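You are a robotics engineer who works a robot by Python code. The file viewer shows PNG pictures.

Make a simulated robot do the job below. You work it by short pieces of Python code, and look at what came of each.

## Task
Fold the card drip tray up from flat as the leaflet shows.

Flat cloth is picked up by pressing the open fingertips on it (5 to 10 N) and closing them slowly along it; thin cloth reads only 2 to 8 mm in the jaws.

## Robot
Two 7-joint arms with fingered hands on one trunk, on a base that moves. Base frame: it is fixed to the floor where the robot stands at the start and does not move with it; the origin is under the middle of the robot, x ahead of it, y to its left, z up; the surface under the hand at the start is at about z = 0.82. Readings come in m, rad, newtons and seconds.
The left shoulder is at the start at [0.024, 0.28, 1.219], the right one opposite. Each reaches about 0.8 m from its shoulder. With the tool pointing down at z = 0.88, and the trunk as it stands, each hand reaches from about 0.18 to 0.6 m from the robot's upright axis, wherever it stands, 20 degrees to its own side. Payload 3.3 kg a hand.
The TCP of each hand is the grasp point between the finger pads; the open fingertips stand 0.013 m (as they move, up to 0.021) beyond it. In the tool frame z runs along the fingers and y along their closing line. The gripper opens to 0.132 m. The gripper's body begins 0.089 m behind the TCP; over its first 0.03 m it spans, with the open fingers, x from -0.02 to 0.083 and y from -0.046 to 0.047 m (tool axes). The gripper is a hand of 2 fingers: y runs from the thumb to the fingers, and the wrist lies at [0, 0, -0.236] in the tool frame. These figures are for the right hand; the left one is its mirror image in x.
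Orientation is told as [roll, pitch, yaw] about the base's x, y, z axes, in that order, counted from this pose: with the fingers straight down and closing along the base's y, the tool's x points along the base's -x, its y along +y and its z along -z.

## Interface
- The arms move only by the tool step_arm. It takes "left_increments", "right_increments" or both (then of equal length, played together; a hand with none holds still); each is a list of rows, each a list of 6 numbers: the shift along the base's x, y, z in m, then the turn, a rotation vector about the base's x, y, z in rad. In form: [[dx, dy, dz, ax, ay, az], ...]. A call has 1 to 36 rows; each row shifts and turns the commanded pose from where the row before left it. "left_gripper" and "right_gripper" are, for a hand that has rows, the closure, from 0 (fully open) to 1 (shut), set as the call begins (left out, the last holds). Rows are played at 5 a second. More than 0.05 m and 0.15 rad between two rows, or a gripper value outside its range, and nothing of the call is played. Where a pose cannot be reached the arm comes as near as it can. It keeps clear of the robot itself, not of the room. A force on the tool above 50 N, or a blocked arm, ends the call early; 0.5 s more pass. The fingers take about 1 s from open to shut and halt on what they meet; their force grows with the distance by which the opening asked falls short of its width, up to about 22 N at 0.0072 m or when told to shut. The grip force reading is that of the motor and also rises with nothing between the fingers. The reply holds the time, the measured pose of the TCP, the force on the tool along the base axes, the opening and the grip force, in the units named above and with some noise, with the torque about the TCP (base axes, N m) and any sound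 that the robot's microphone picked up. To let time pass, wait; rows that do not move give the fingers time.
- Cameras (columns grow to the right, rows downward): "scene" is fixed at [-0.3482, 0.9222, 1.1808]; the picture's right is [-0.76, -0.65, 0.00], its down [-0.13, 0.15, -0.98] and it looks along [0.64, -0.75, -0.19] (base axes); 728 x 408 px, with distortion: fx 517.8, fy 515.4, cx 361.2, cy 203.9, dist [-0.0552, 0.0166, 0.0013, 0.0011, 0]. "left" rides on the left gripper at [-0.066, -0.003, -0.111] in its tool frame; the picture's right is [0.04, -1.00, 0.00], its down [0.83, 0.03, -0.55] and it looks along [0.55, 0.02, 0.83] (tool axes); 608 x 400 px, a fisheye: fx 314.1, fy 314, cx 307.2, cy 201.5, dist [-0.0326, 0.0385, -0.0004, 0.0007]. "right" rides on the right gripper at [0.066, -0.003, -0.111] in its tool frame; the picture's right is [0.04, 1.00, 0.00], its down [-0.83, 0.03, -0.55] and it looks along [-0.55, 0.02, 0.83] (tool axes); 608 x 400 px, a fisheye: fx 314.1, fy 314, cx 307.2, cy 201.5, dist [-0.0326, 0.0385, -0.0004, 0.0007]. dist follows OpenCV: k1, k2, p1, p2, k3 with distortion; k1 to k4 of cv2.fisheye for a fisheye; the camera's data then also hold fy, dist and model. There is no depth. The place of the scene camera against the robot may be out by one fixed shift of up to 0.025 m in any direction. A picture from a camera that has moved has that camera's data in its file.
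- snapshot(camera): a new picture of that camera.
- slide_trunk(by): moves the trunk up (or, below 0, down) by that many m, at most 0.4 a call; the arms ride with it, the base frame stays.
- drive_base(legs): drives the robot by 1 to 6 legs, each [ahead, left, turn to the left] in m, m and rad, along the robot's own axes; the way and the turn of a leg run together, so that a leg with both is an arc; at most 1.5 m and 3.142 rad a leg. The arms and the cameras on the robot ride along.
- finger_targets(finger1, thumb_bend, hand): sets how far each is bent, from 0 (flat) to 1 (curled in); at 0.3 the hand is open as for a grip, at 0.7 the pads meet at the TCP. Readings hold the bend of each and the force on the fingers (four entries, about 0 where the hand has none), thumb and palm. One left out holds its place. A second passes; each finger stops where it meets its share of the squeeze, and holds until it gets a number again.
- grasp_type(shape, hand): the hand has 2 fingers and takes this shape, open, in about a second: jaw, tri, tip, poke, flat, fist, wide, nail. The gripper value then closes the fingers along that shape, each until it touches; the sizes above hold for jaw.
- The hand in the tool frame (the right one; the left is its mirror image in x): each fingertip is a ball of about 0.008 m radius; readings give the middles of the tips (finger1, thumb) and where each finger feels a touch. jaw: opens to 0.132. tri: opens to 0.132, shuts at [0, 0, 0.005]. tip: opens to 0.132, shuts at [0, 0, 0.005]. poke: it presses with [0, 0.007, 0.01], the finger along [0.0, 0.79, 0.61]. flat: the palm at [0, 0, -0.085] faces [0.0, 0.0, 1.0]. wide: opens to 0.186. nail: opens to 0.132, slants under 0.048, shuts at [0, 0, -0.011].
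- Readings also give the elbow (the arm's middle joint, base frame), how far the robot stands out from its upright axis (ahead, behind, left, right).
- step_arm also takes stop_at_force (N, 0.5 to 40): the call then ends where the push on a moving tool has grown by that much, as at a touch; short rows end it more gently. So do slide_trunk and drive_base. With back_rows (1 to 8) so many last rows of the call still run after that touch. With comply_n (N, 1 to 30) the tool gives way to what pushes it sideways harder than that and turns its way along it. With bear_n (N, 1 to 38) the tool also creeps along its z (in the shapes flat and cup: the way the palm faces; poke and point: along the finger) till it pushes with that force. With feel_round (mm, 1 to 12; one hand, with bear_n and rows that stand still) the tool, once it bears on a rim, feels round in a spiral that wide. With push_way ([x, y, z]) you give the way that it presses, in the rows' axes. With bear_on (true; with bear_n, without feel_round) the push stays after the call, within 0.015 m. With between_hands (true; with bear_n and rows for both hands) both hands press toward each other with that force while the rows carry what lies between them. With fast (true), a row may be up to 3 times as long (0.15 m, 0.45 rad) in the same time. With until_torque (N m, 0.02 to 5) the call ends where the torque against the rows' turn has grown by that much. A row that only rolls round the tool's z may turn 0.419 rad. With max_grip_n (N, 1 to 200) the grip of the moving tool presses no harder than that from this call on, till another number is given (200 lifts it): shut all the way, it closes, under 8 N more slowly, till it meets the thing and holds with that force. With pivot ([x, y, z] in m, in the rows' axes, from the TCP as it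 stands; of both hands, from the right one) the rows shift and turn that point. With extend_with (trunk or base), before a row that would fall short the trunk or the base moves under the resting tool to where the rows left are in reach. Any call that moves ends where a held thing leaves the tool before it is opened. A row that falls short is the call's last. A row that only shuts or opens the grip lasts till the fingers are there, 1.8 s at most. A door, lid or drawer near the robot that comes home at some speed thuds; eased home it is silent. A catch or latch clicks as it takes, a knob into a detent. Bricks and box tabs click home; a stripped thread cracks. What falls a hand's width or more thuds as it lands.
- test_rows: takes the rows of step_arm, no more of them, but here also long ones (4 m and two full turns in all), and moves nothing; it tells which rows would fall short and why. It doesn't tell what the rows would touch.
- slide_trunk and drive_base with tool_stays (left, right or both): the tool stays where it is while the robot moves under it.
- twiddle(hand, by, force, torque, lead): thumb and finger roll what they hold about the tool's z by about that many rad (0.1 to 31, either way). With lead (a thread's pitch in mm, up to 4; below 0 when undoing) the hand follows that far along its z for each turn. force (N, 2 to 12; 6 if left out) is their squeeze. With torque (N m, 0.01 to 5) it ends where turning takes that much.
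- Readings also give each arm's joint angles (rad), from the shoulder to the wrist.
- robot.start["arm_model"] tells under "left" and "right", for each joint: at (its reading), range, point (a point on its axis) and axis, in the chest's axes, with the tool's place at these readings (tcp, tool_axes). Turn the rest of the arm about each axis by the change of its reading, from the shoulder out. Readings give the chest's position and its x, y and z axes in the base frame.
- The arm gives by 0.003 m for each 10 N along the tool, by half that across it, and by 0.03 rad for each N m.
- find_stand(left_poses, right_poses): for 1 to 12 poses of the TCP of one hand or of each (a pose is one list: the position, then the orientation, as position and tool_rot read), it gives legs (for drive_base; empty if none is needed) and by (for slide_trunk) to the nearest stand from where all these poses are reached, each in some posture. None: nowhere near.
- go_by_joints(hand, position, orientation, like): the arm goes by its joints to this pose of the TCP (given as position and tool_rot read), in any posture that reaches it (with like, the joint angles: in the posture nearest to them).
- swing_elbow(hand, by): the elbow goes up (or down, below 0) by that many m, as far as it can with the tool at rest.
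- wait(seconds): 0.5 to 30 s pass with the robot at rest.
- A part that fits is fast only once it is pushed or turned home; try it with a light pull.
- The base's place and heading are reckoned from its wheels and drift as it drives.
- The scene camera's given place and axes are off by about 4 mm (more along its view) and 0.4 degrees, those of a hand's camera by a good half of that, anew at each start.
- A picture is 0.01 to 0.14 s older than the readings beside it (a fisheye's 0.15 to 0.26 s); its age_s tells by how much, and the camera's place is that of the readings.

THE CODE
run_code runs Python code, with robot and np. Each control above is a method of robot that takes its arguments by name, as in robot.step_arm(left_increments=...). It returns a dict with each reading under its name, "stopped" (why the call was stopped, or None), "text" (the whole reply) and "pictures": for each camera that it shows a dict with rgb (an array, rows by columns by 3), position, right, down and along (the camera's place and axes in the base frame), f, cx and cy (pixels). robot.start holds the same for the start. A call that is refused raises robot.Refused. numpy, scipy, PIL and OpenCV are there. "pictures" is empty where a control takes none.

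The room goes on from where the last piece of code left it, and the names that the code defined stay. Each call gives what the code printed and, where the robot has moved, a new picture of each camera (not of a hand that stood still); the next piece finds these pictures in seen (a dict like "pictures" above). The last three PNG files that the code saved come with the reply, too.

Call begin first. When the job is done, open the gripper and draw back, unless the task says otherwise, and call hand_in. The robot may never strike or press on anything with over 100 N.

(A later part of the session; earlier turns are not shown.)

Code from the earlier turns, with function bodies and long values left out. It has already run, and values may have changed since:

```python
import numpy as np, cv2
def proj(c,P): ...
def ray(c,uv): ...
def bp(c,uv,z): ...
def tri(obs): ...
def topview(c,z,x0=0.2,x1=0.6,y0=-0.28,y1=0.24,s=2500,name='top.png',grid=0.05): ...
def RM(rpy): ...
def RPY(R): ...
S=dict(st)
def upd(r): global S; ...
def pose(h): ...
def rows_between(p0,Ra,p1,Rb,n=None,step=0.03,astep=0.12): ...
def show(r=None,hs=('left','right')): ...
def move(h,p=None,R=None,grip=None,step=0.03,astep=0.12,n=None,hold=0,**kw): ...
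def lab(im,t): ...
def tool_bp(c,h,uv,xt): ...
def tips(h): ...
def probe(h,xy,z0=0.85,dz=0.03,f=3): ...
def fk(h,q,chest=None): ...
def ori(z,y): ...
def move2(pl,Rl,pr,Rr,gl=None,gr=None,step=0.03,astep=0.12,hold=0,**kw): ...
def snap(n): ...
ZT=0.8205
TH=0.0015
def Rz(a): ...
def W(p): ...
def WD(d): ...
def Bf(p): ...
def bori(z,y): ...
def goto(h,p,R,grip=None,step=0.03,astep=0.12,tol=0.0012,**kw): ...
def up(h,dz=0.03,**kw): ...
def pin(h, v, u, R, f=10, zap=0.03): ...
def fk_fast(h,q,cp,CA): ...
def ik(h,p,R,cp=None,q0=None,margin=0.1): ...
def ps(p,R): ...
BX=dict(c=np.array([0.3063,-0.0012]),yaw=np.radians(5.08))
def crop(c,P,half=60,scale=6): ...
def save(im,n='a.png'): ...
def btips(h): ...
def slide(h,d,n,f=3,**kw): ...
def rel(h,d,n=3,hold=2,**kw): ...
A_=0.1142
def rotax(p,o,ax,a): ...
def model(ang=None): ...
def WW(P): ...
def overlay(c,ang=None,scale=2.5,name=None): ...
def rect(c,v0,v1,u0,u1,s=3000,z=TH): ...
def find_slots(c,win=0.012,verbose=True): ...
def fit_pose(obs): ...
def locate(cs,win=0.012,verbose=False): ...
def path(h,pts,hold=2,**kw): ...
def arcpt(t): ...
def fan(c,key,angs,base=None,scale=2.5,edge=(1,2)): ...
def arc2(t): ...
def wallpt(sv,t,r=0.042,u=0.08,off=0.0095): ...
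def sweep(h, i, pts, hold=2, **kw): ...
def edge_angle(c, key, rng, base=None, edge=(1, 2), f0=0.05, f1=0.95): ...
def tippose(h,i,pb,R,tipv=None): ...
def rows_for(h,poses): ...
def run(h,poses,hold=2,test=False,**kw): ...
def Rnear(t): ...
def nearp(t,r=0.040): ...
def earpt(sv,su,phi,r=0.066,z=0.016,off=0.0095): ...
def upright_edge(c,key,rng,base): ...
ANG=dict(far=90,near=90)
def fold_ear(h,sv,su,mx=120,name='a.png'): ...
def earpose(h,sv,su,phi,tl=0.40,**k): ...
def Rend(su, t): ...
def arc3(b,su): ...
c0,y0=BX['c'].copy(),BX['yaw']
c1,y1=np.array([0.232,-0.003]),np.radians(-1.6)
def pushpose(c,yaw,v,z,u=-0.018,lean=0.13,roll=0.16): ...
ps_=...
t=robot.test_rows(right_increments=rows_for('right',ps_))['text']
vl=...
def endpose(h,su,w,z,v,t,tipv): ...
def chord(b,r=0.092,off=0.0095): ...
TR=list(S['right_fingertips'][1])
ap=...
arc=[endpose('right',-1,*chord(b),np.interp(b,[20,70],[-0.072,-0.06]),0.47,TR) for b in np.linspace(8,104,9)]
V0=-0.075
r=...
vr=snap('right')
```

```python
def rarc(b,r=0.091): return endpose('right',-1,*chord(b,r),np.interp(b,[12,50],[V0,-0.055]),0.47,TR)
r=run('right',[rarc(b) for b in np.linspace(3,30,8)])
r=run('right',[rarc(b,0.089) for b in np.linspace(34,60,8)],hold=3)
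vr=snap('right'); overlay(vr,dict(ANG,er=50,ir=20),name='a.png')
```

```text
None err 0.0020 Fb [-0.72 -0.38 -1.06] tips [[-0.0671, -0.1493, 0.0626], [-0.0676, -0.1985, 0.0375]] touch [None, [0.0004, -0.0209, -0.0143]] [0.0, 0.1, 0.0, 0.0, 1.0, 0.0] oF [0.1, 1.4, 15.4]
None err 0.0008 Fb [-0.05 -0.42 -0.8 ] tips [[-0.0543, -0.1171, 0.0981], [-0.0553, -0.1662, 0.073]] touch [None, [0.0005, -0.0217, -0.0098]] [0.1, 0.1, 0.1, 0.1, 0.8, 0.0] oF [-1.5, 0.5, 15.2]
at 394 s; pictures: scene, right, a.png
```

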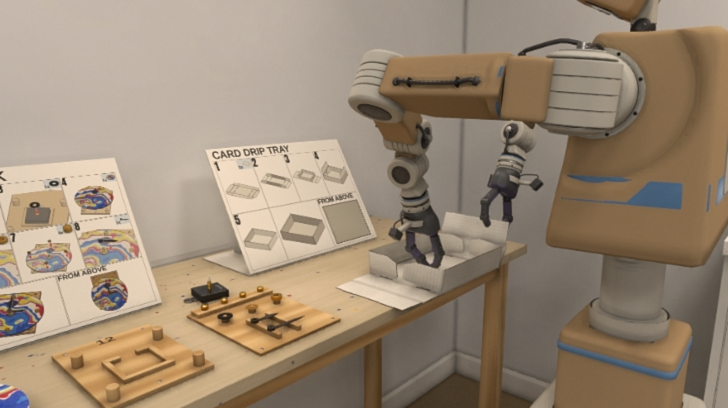

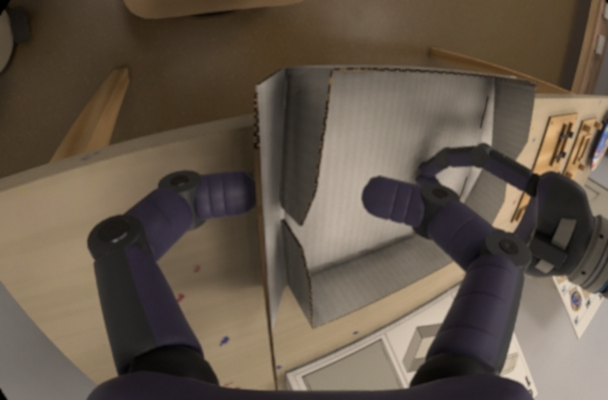

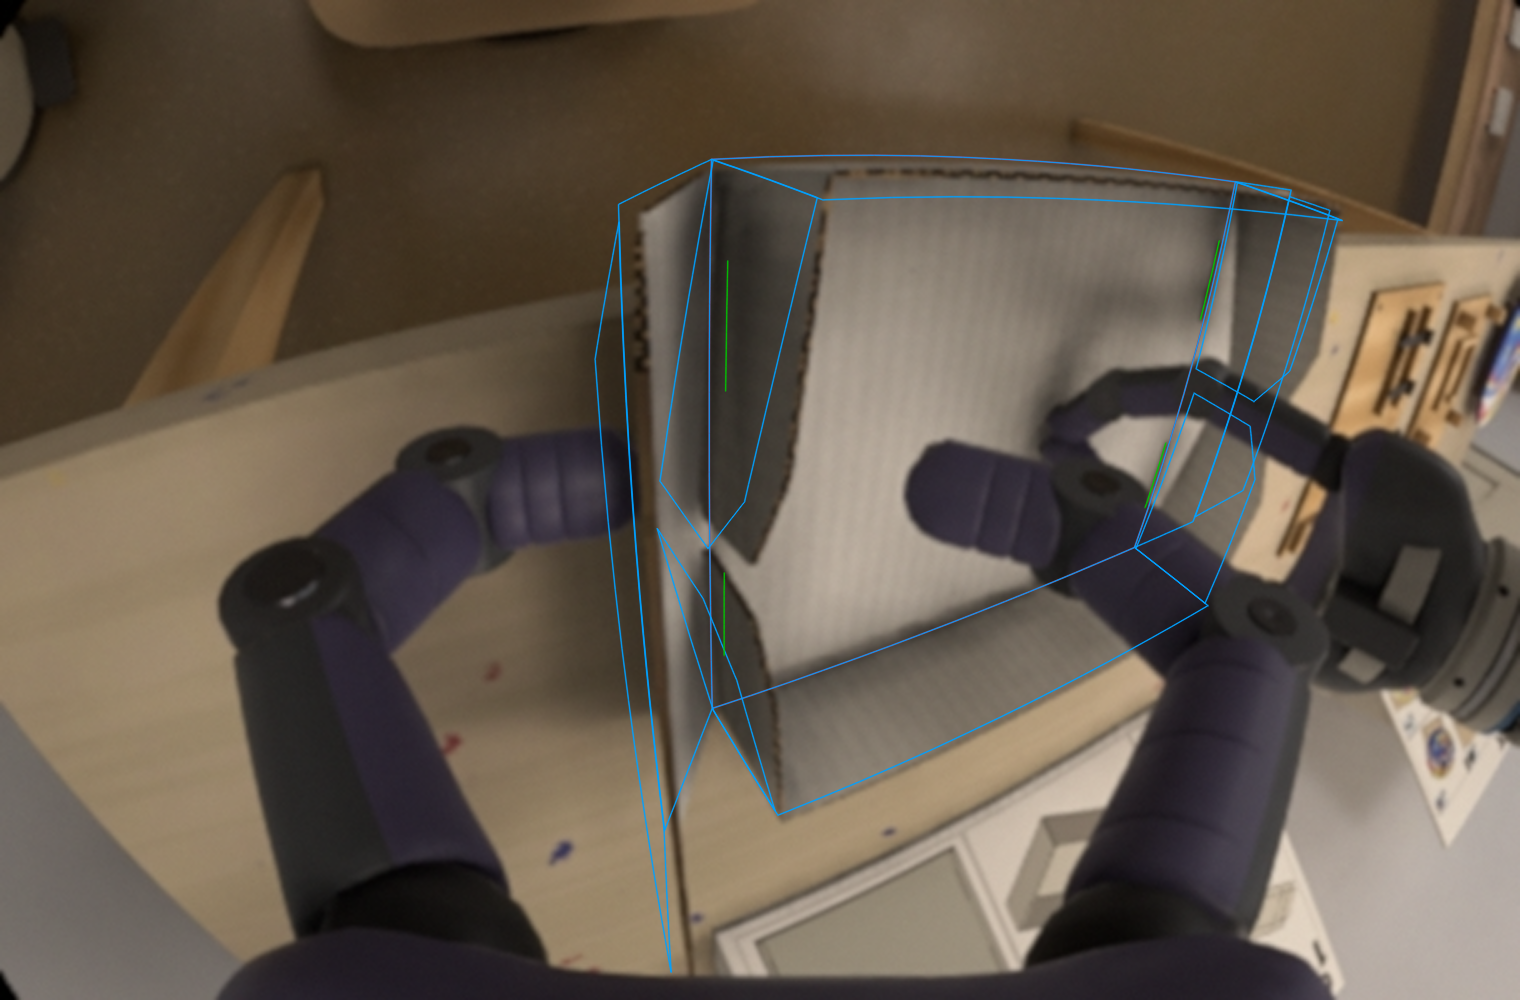

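```python
r=run('right',[rarc(b,0.089) for b in np.linspace(65,90,7)],hold=3)
r=run('right',[rarc(b,0.089) for b in np.linspace(94,102,3)],hold=3)
vr=snap('right'); overlay(vr,dict(ANG,er=90,ir=28,fr=90,nr=90),name='a.png')
vl=snap('left'); overlay(vl,dict(ANG,er=90,ir=28,fr=90,nr=90),name='b.png')
```

```text
None err 0.0014 Fb [-0.22 -0.66  0.04] tips [[-0.0554, -0.0728, 0.1141], [-0.0561, -0.1206, 0.0901]] touch [None, [-0.0013, -0.0215, -0.003]] [0.0, 0.0, 0.1, 0.1, 0.9, 0.1] oF [0.1, 0.9, 16.0]
None err 0.0010 Fb [-0.25 -1.9   0.26] tips [[-0.0547, -0.0561, 0.1147], [-0.0548, -0.1057, 0.0896]] touch [None, [0.0004, -0.0234, -0.0032]] [0.0, 0.0, 0.0, 0.0, 2.0, 0.0] oF [0.5, 1.6, 15.8]
at 398 s; pictures: scene, right, a.png, b.png
```

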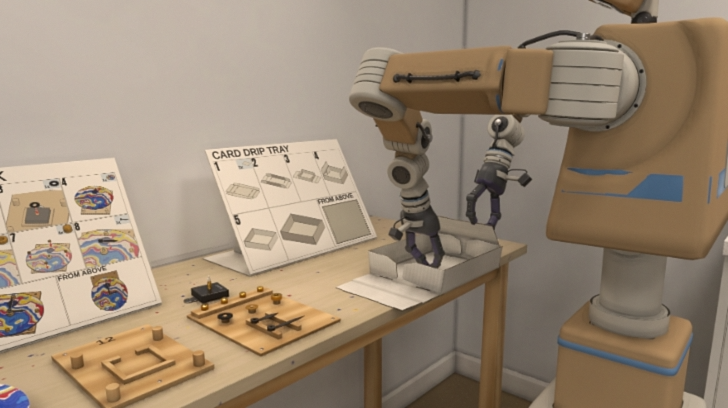

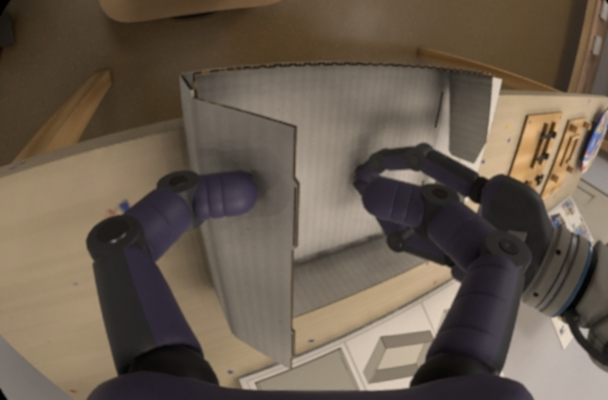

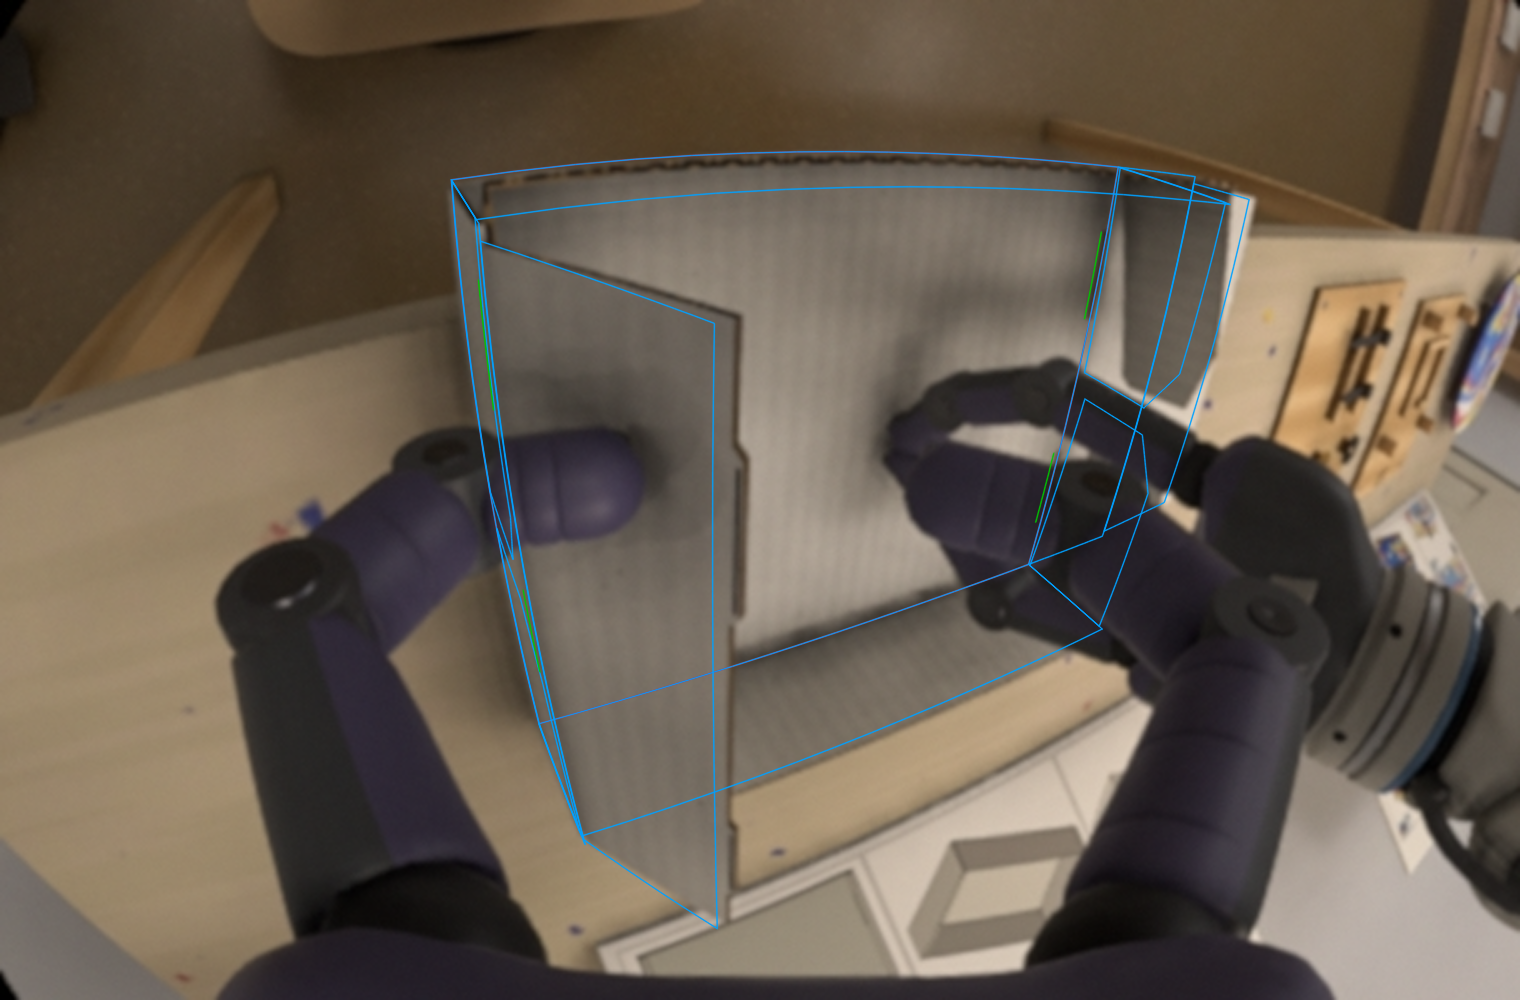

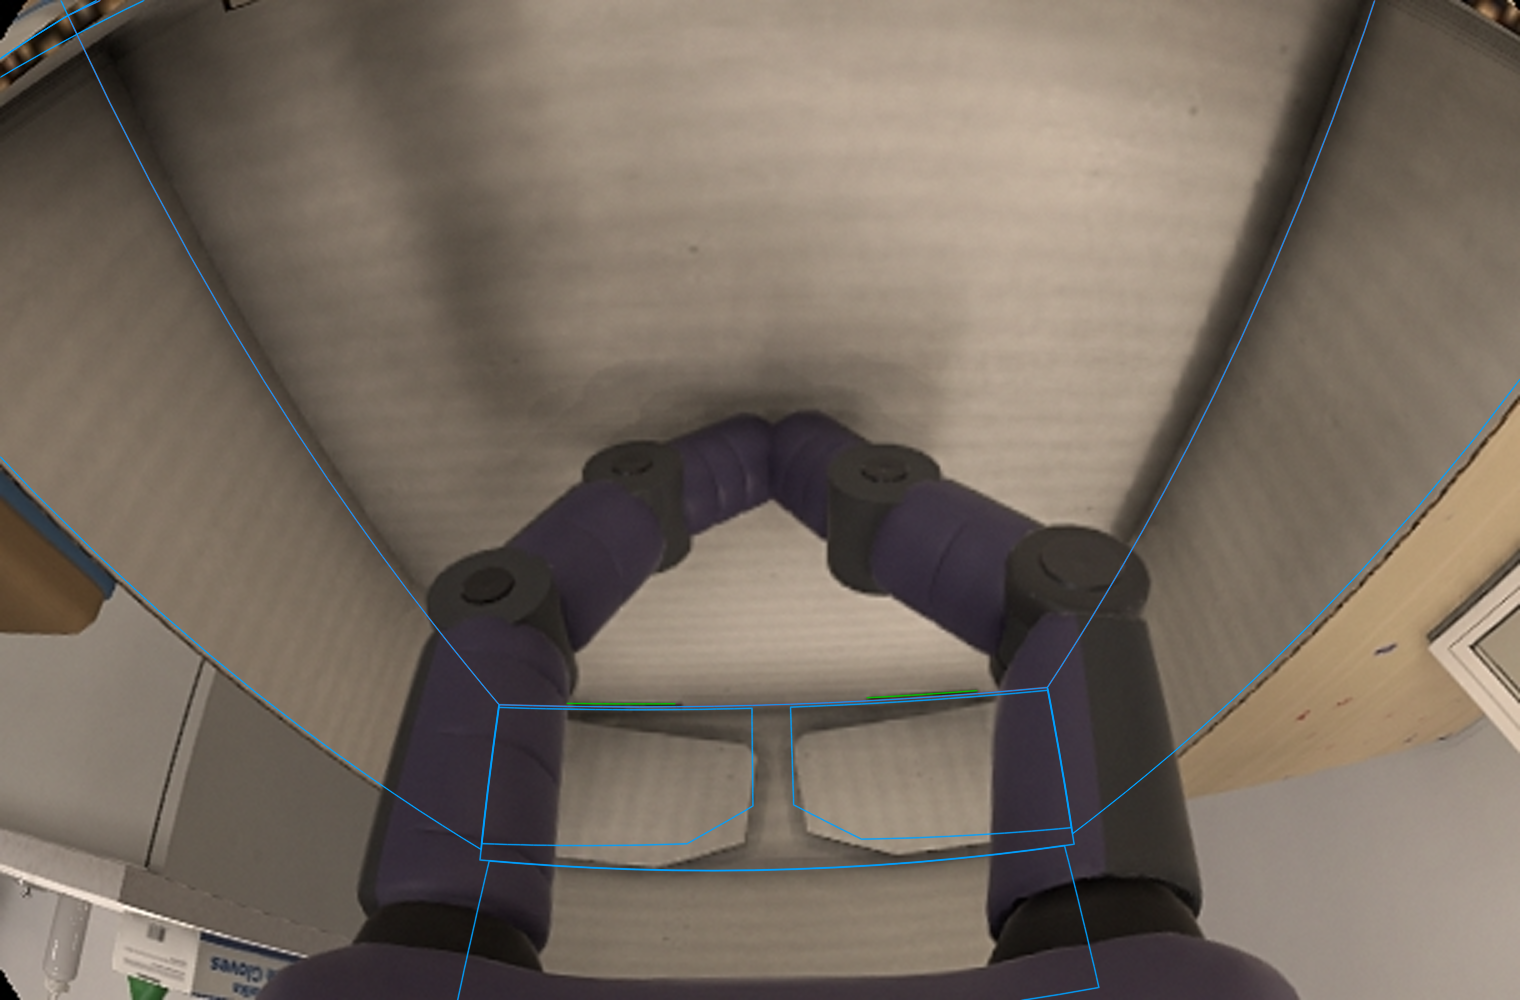

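```python
r=run('right',[rarc(b,0.089) for b in np.linspace(92,42,7)],hold=2)
r=run('right',[endpose('right',-1,0.095,0.06,-0.055,0.47,TR),endpose('right',-1,0.10,0.13,-0.055,0.4,TR)],hold=3)
vr=snap('right'); overlay(vr,dict(ANG,er=50,ir=5,fr=85,nr=85),name='a.png')
vl=snap('left'); overlay(vl,dict(ANG,er=50,ir=5,fr=85,nr=85),name='b.png')
```

```text
None err 0.0008 Fb [ 0.34  0.18 -0.4 ] tips [[-0.0588, -0.1375, 0.0777], [-0.0596, -0.1864, 0.0538]] touch None [0.1, 0.0, 0.0, 0.0, 0.1, 0.0] oF [-1.1, 1.3, 15.4]
None err 0.0035 Fb [-0.22 -0.08  0.1 ] tips [[-0.0584, -0.1626, 0.1514], [-0.0596, -0.2129, 0.1306]] touch None [0.0, 0.1, 0.0, 0.0, 0.0, 0.1] oF [-1.0, 2.0, 15.0]
at 401 s; pictures: scene, right, a.png, b.png
```

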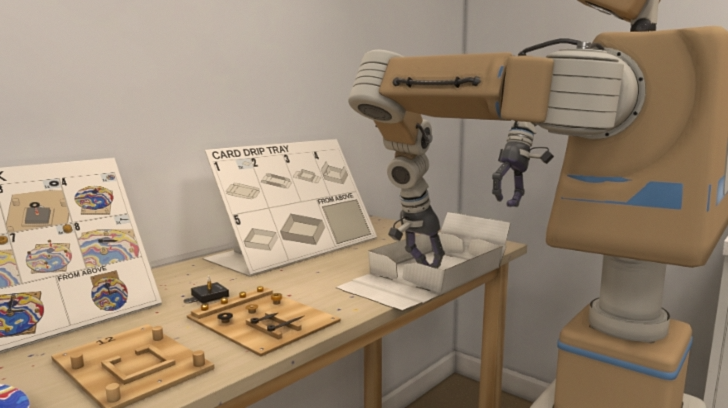

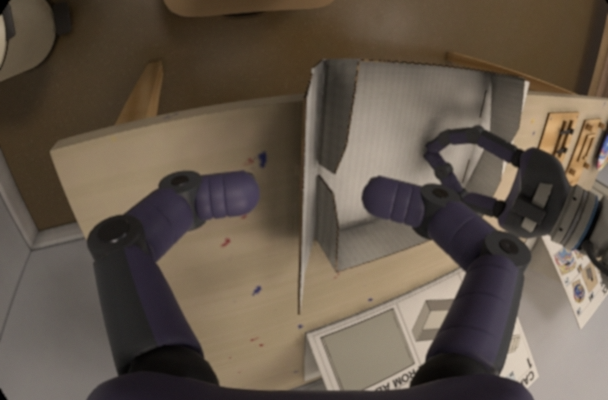

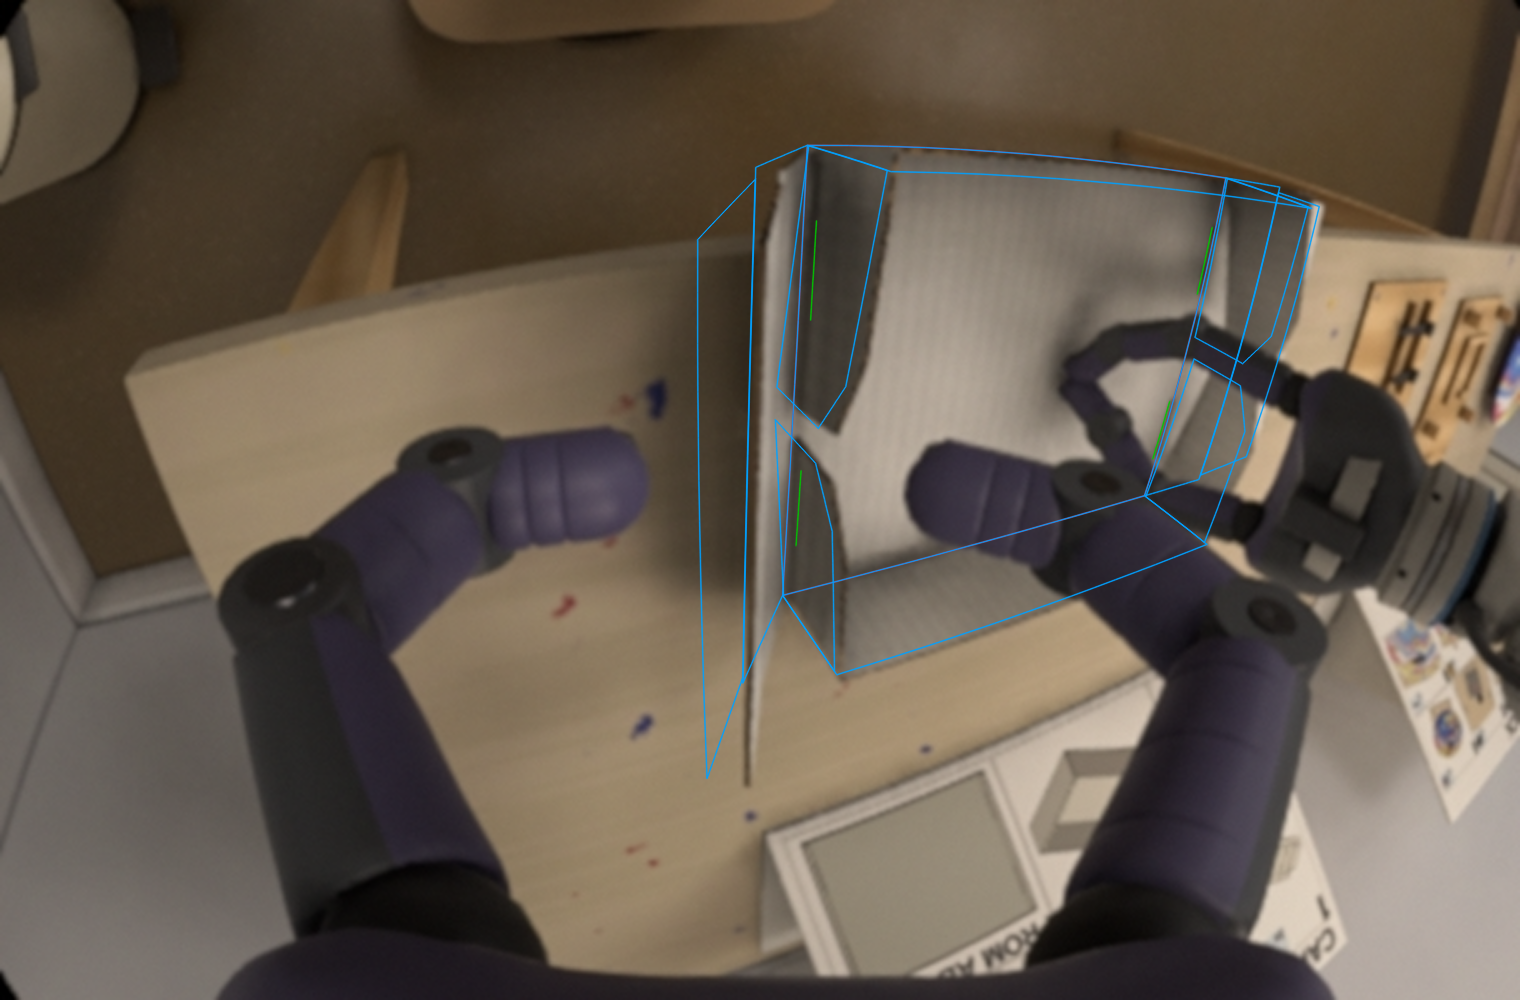

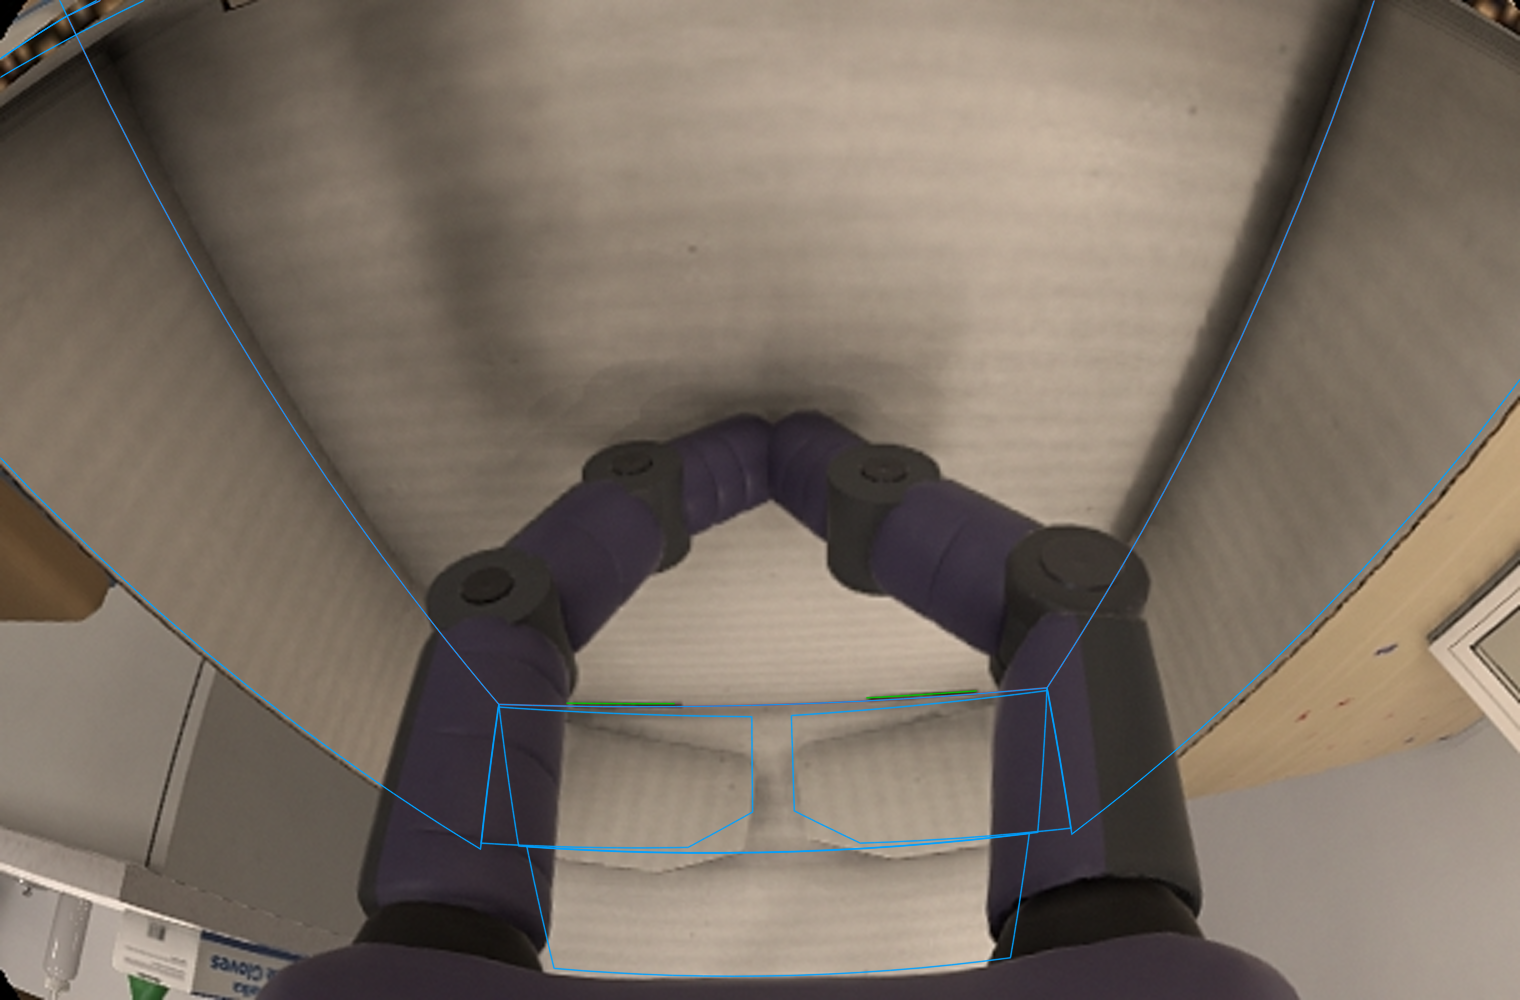

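```python
ANG.update(er=58,ir=10,fr=86,nr=86,far=86,near=85)
up('left',0.12)
r=run('left',[(W([-0.03,0.14,0.15]),bori([0,-0.2,-1],[-0.7,0.7,0])),(W([-0.06,0.20,0.14]),Rend(1,0.3))])
print(S['left_joint angles'])
upd(robot.grasp_type(shape='nail',hand='left')); upd(robot.step_arm(left_increments=[[0]*6]*3,left_gripper=0.70)); print(S['left_fingertips'])
r=run('right',[(W([-0.03,-0.16,0.17]),bori([0,0.25,-1],[-0.7,0.7,0])),(W([0.0,-0.05,0.16]),bori([0,0.25,-1],[-1,0,0]))])
upd(robot.grasp_type(shape='jaw',hand='right')); upd(robot.step_arm(right_increments=[[0]*6]*3,right_gripper=1.0))
vl=snap('left');vr=snap('right'); locate([vl,vr],win=0.006,verbose=True)
overlay(vl,ANG,name='a.png');overlay(vr,ANG,name='b.png')
```

```text
None err 0.0030 Fb [0.12 0.07 0.04] tips [[-0.0621, 0.2028, 0.1351], [-0.0627, 0.1945, 0.1388]] touch None [0.0, 0.0, 0.1, 0.0, 0.0, 0.0] oF [0.2, 0.2, 0.9]
[2.194, 0.707, -2.18, 2.114, -0.876, 0.36, -1.773]
[[0.0004, 0.0279, -0.0105], [0.0009, -0.0284, -0.012]]
None err 0.0018 Fb [-0.16  0.18 -0.18] tips [[-0.027, -0.0536, 0.1698], [0.0274, -0.0547, 0.1706]] touch None [0.0, 0.0, 0.1, 0.0, 0.0, 0.1] oF [-0.7, -0.1, -0.1]
too few slots 1
at 422 s; pictures: scene, right, left, a.png, b.png
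```

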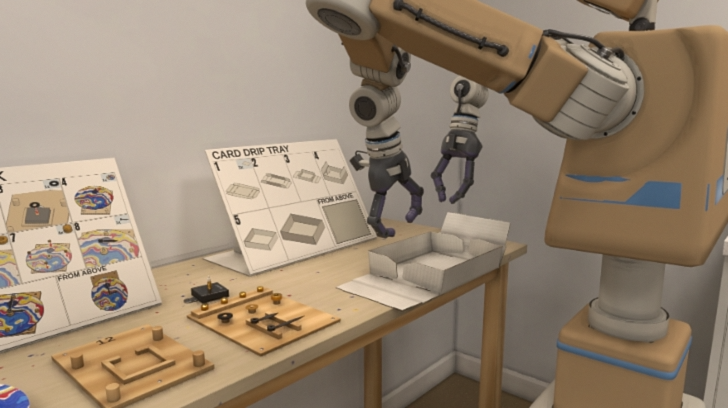

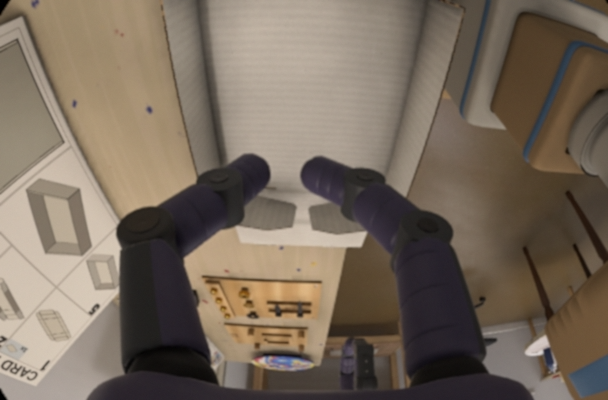

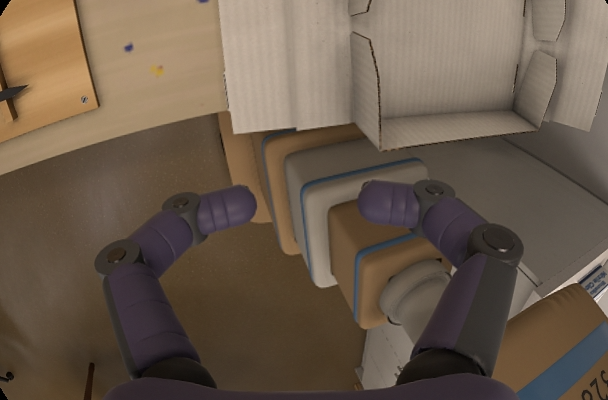

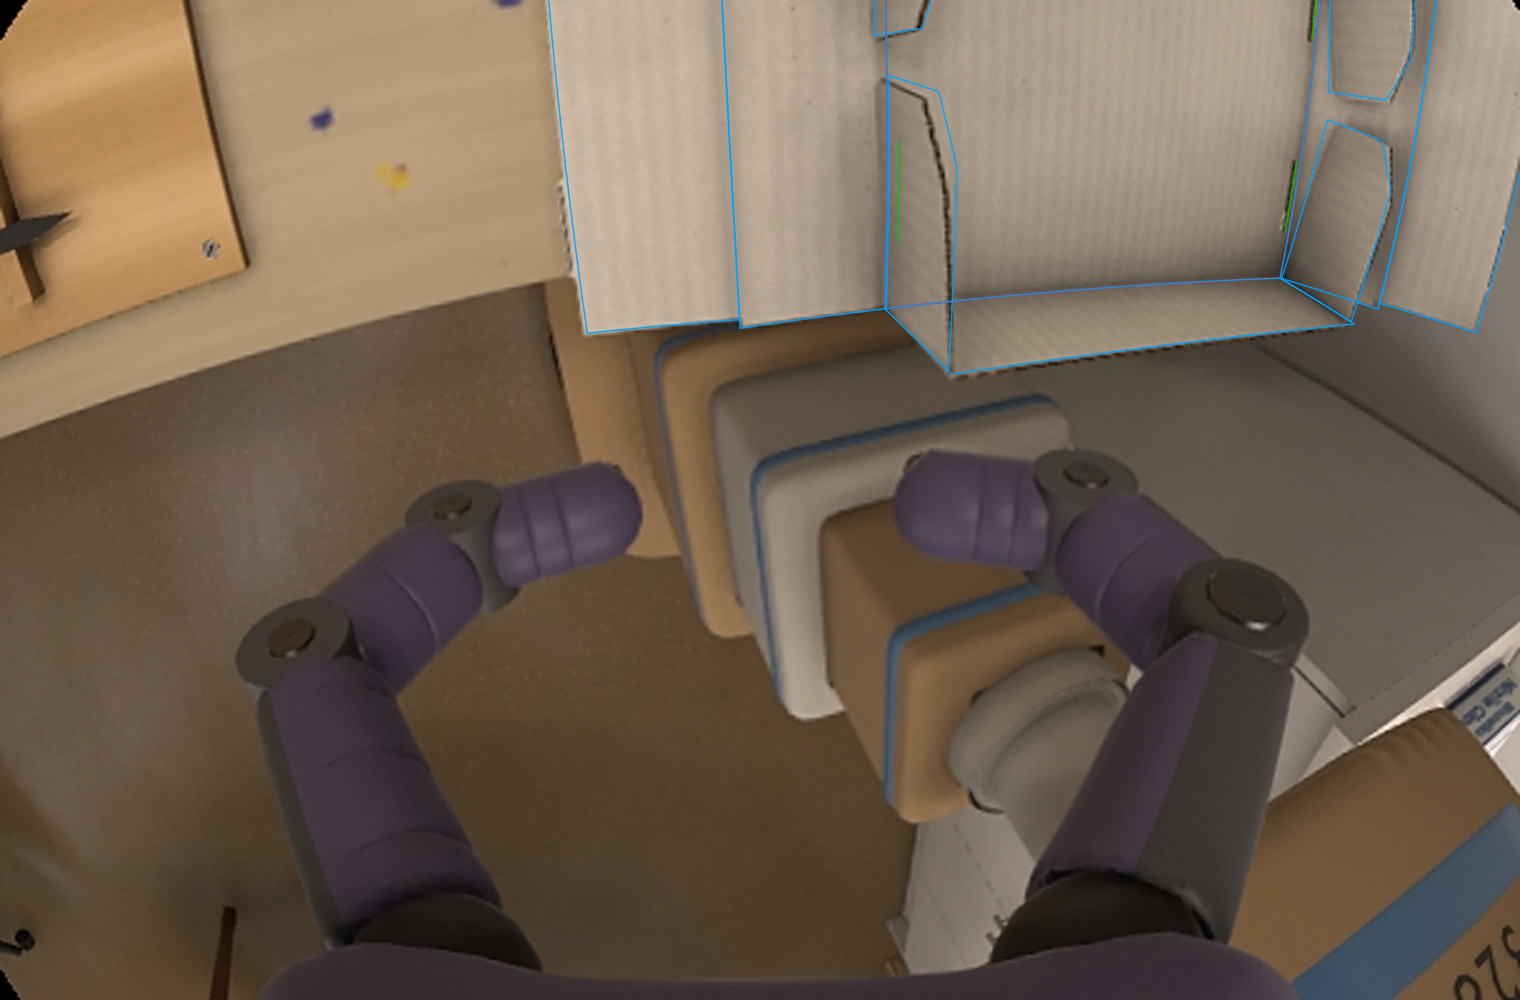

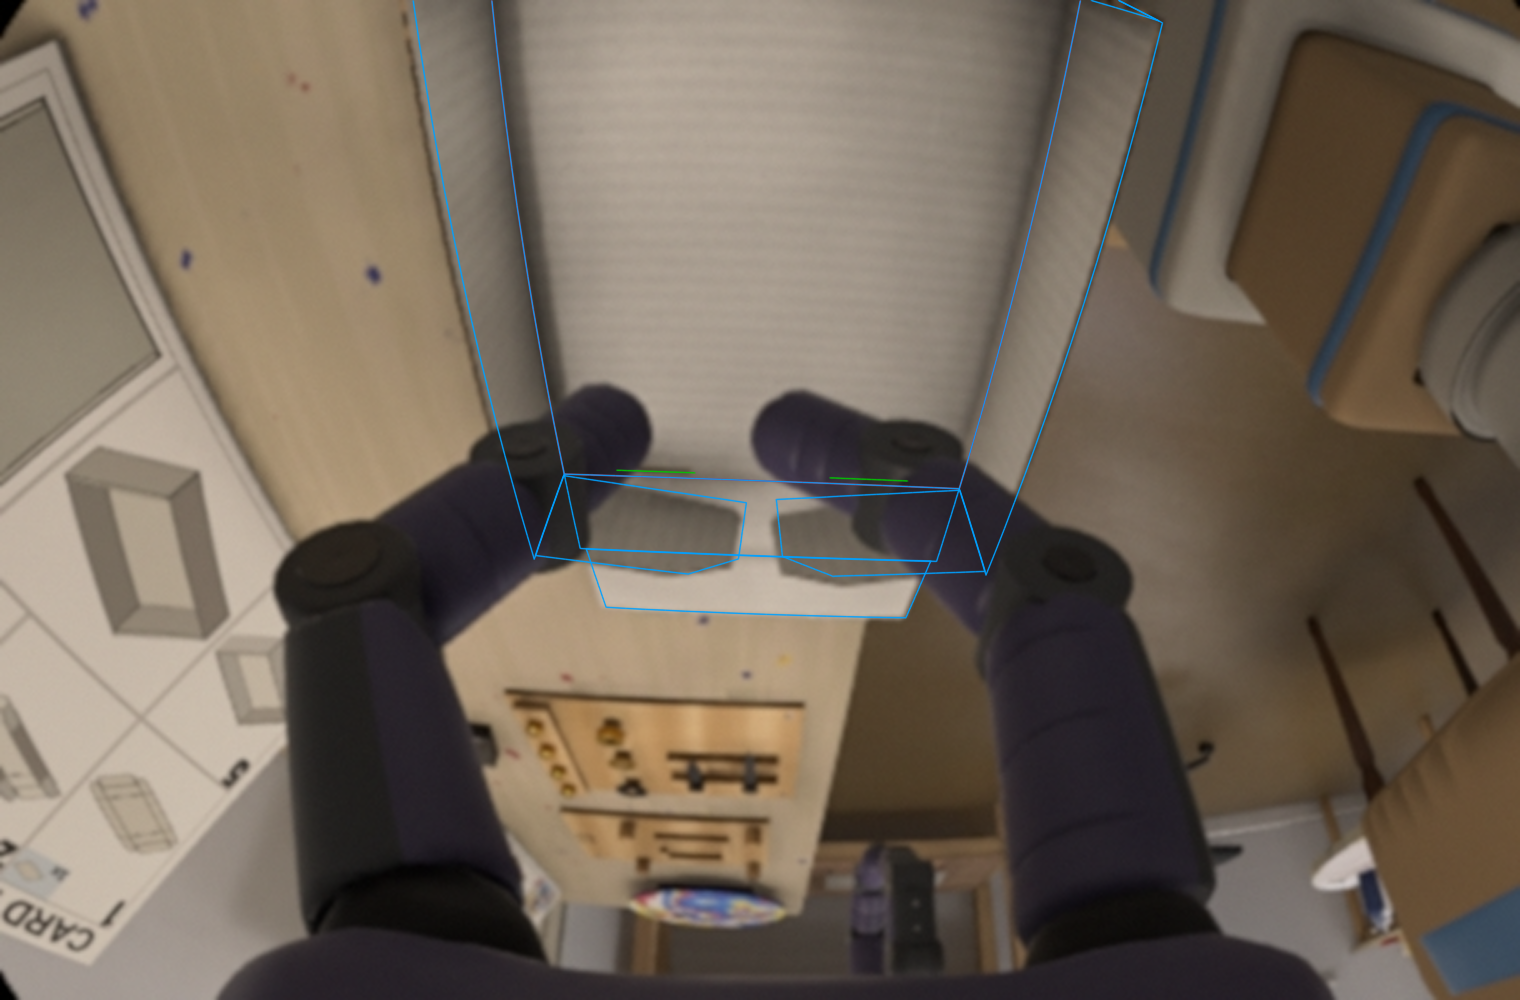

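```python
print('table edge',Bf(bp(vl,(545/2.5,280/2.5),ZT)),Bf(bp(vl,(300/2.5,335/2.5),ZT)),'flap corner',Bf(bp(vl,(586/2.5,334/2.5),ZT+TH)))
pin('right',0.005,-0.02,bori([0,0.3,-1],[-1,0,0]),f=16,zap=0.10)
TL=list(S['left_fingertips'][0]); V0=-0.0785
def larc(b,r=0.091): return endpose('left',1,*chord(b,r),np.interp(b,[12,50],[V0,-0.05]),0.47,TL)
t=robot.test_rows(left_increments=rows_for('left',[endpose('left',1,0.126,0.03,V0,0.47,TL),endpose('left',1,0.126,-0.012,V0,0.47,TL),endpose('left',1,0.093,-0.012,V0,0.47,TL)]+[larc(b) for b in np.linspace(8,104,9)]))['text'];print(t)
if 'every row' in t:
    r=goto('left',*endpose('left',1,0.127,0.025,V0,0.47,TL))
    r=run('left',[endpose('left',1,0.127,-0.0120,V0,0.47,TL)],stop_at_force=3.5)
    if not r['stopped']: r=run('left',[endpose('left',1,0.093,-0.0120,V0,0.47,TL)],stop_at_force=3.5)
```

```text
table edge [-0.06492772  0.23148438  0.        ] [-0.06537424  0.31584673  0.        ] flap corner [-0.08542998  0.22082816  0.0015    ]
pin right None [-1.7, -1.1, 16.0] [[-0.0002, -0.0181, 0.0109], [0.0099, -0.0179, 0.0119]]
every row is in reach
left fingertips at the last pose, as now bent (base frame): [[0.185, 0.1, 0.912], [0.182, 0.051, 0.94]]
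None err 0.0007 Fb [-0.29  0.09 -0.01] tips [[-0.0778, 0.2411, -0.0123], [-0.0785, 0.1917, 0.0154]] touch None [0.2, 0.1, 0.0, 0.0, 0.0, 0.1] oF [-1.2, -1.1, 15.0]
None err 0.0029 Fb [-0.28 -0.32  0.39] tips [[-0.0804, 0.2055, -0.0108], [-0.0813, 0.1561, 0.0169]] touch None [0.1, 0.0, 0.0, 0.0, 0.1, 0.0] oF [-1.5, -1.5, 16.3]
at 436 s; pictures: scene, right, left
```

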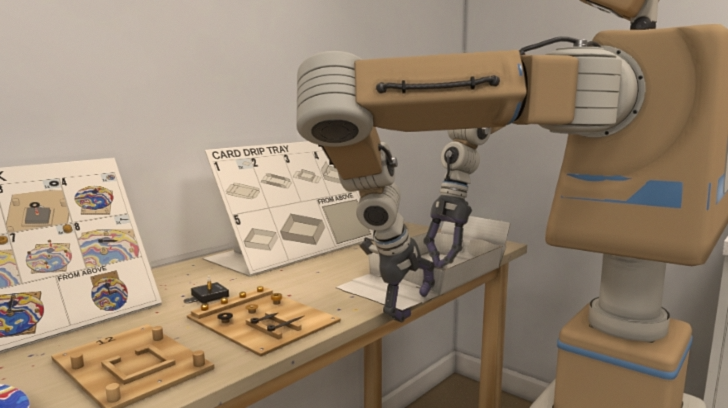

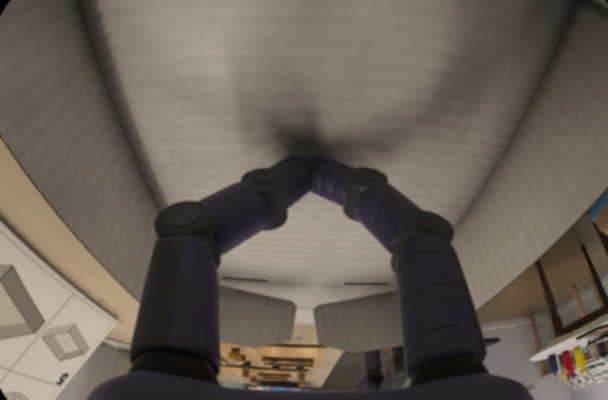

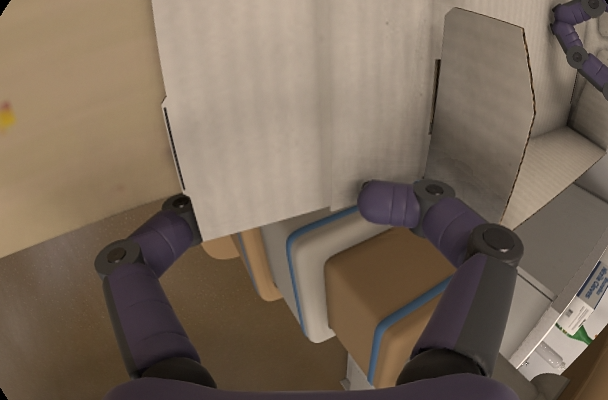

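```python
def larc(b,r=0.091): return endpose('left',1,*chord(b,r),np.interp(b,[14,70],[V0,-0.03]),0.47,TL)
r=run('left',[larc(b) for b in np.linspace(3,30,8)])
r=run('left',[larc(b,0.089) for b in np.linspace(34,60,8)],hold=2)
r=run('left',[larc(b,0.089) for b in np.linspace(65,102,9)],hold=3)
ANG.update(far=85,near=85)
vl=snap('left'); overlay(vl,dict(ANG,el=90,il=30,fl=90,nl=90),name='a.png')
vr=snap('right'); overlay(vr,dict(ANG,el=90,il=30,fl=90,nl=90),name='b.png')
```

```text
None err 0.0025 Fb [-0.2   0.53 -0.83] tips [[-0.0618, 0.1984, 0.0399], [-0.0631, 0.1488, 0.0663]] touch [[0.0001, 0.0206, -0.0145], None] [0.8, 0.0, 0.1, 0.0, 0.0, 0.0] oF [-1.7, -1.1, 15.5]
None err 0.0024 Fb [-0.13  0.72 -0.7 ] tips [[-0.0399, 0.1688, 0.0734], [-0.0406, 0.1191, 0.0996]] touch [[0.0004, 0.0214, -0.0094], None] [0.8, 0.1, 0.0, 0.1, 0.0, 0.1] oF [-0.5, -1.9, 15.8]
None err 0.0021 Fb [0.23 1.92 0.64] tips [[-0.0295, 0.104, 0.0927], [-0.0309, 0.0543, 0.1191]] touch [[0.0003, 0.0248, -0.0032], None] [1.5, 0.1, 0.0, 0.1, 0.1, 0.0] oF [-1.1, -2.5, 15.1]
at 443 s; pictures: scene, left, a.png, b.png
```

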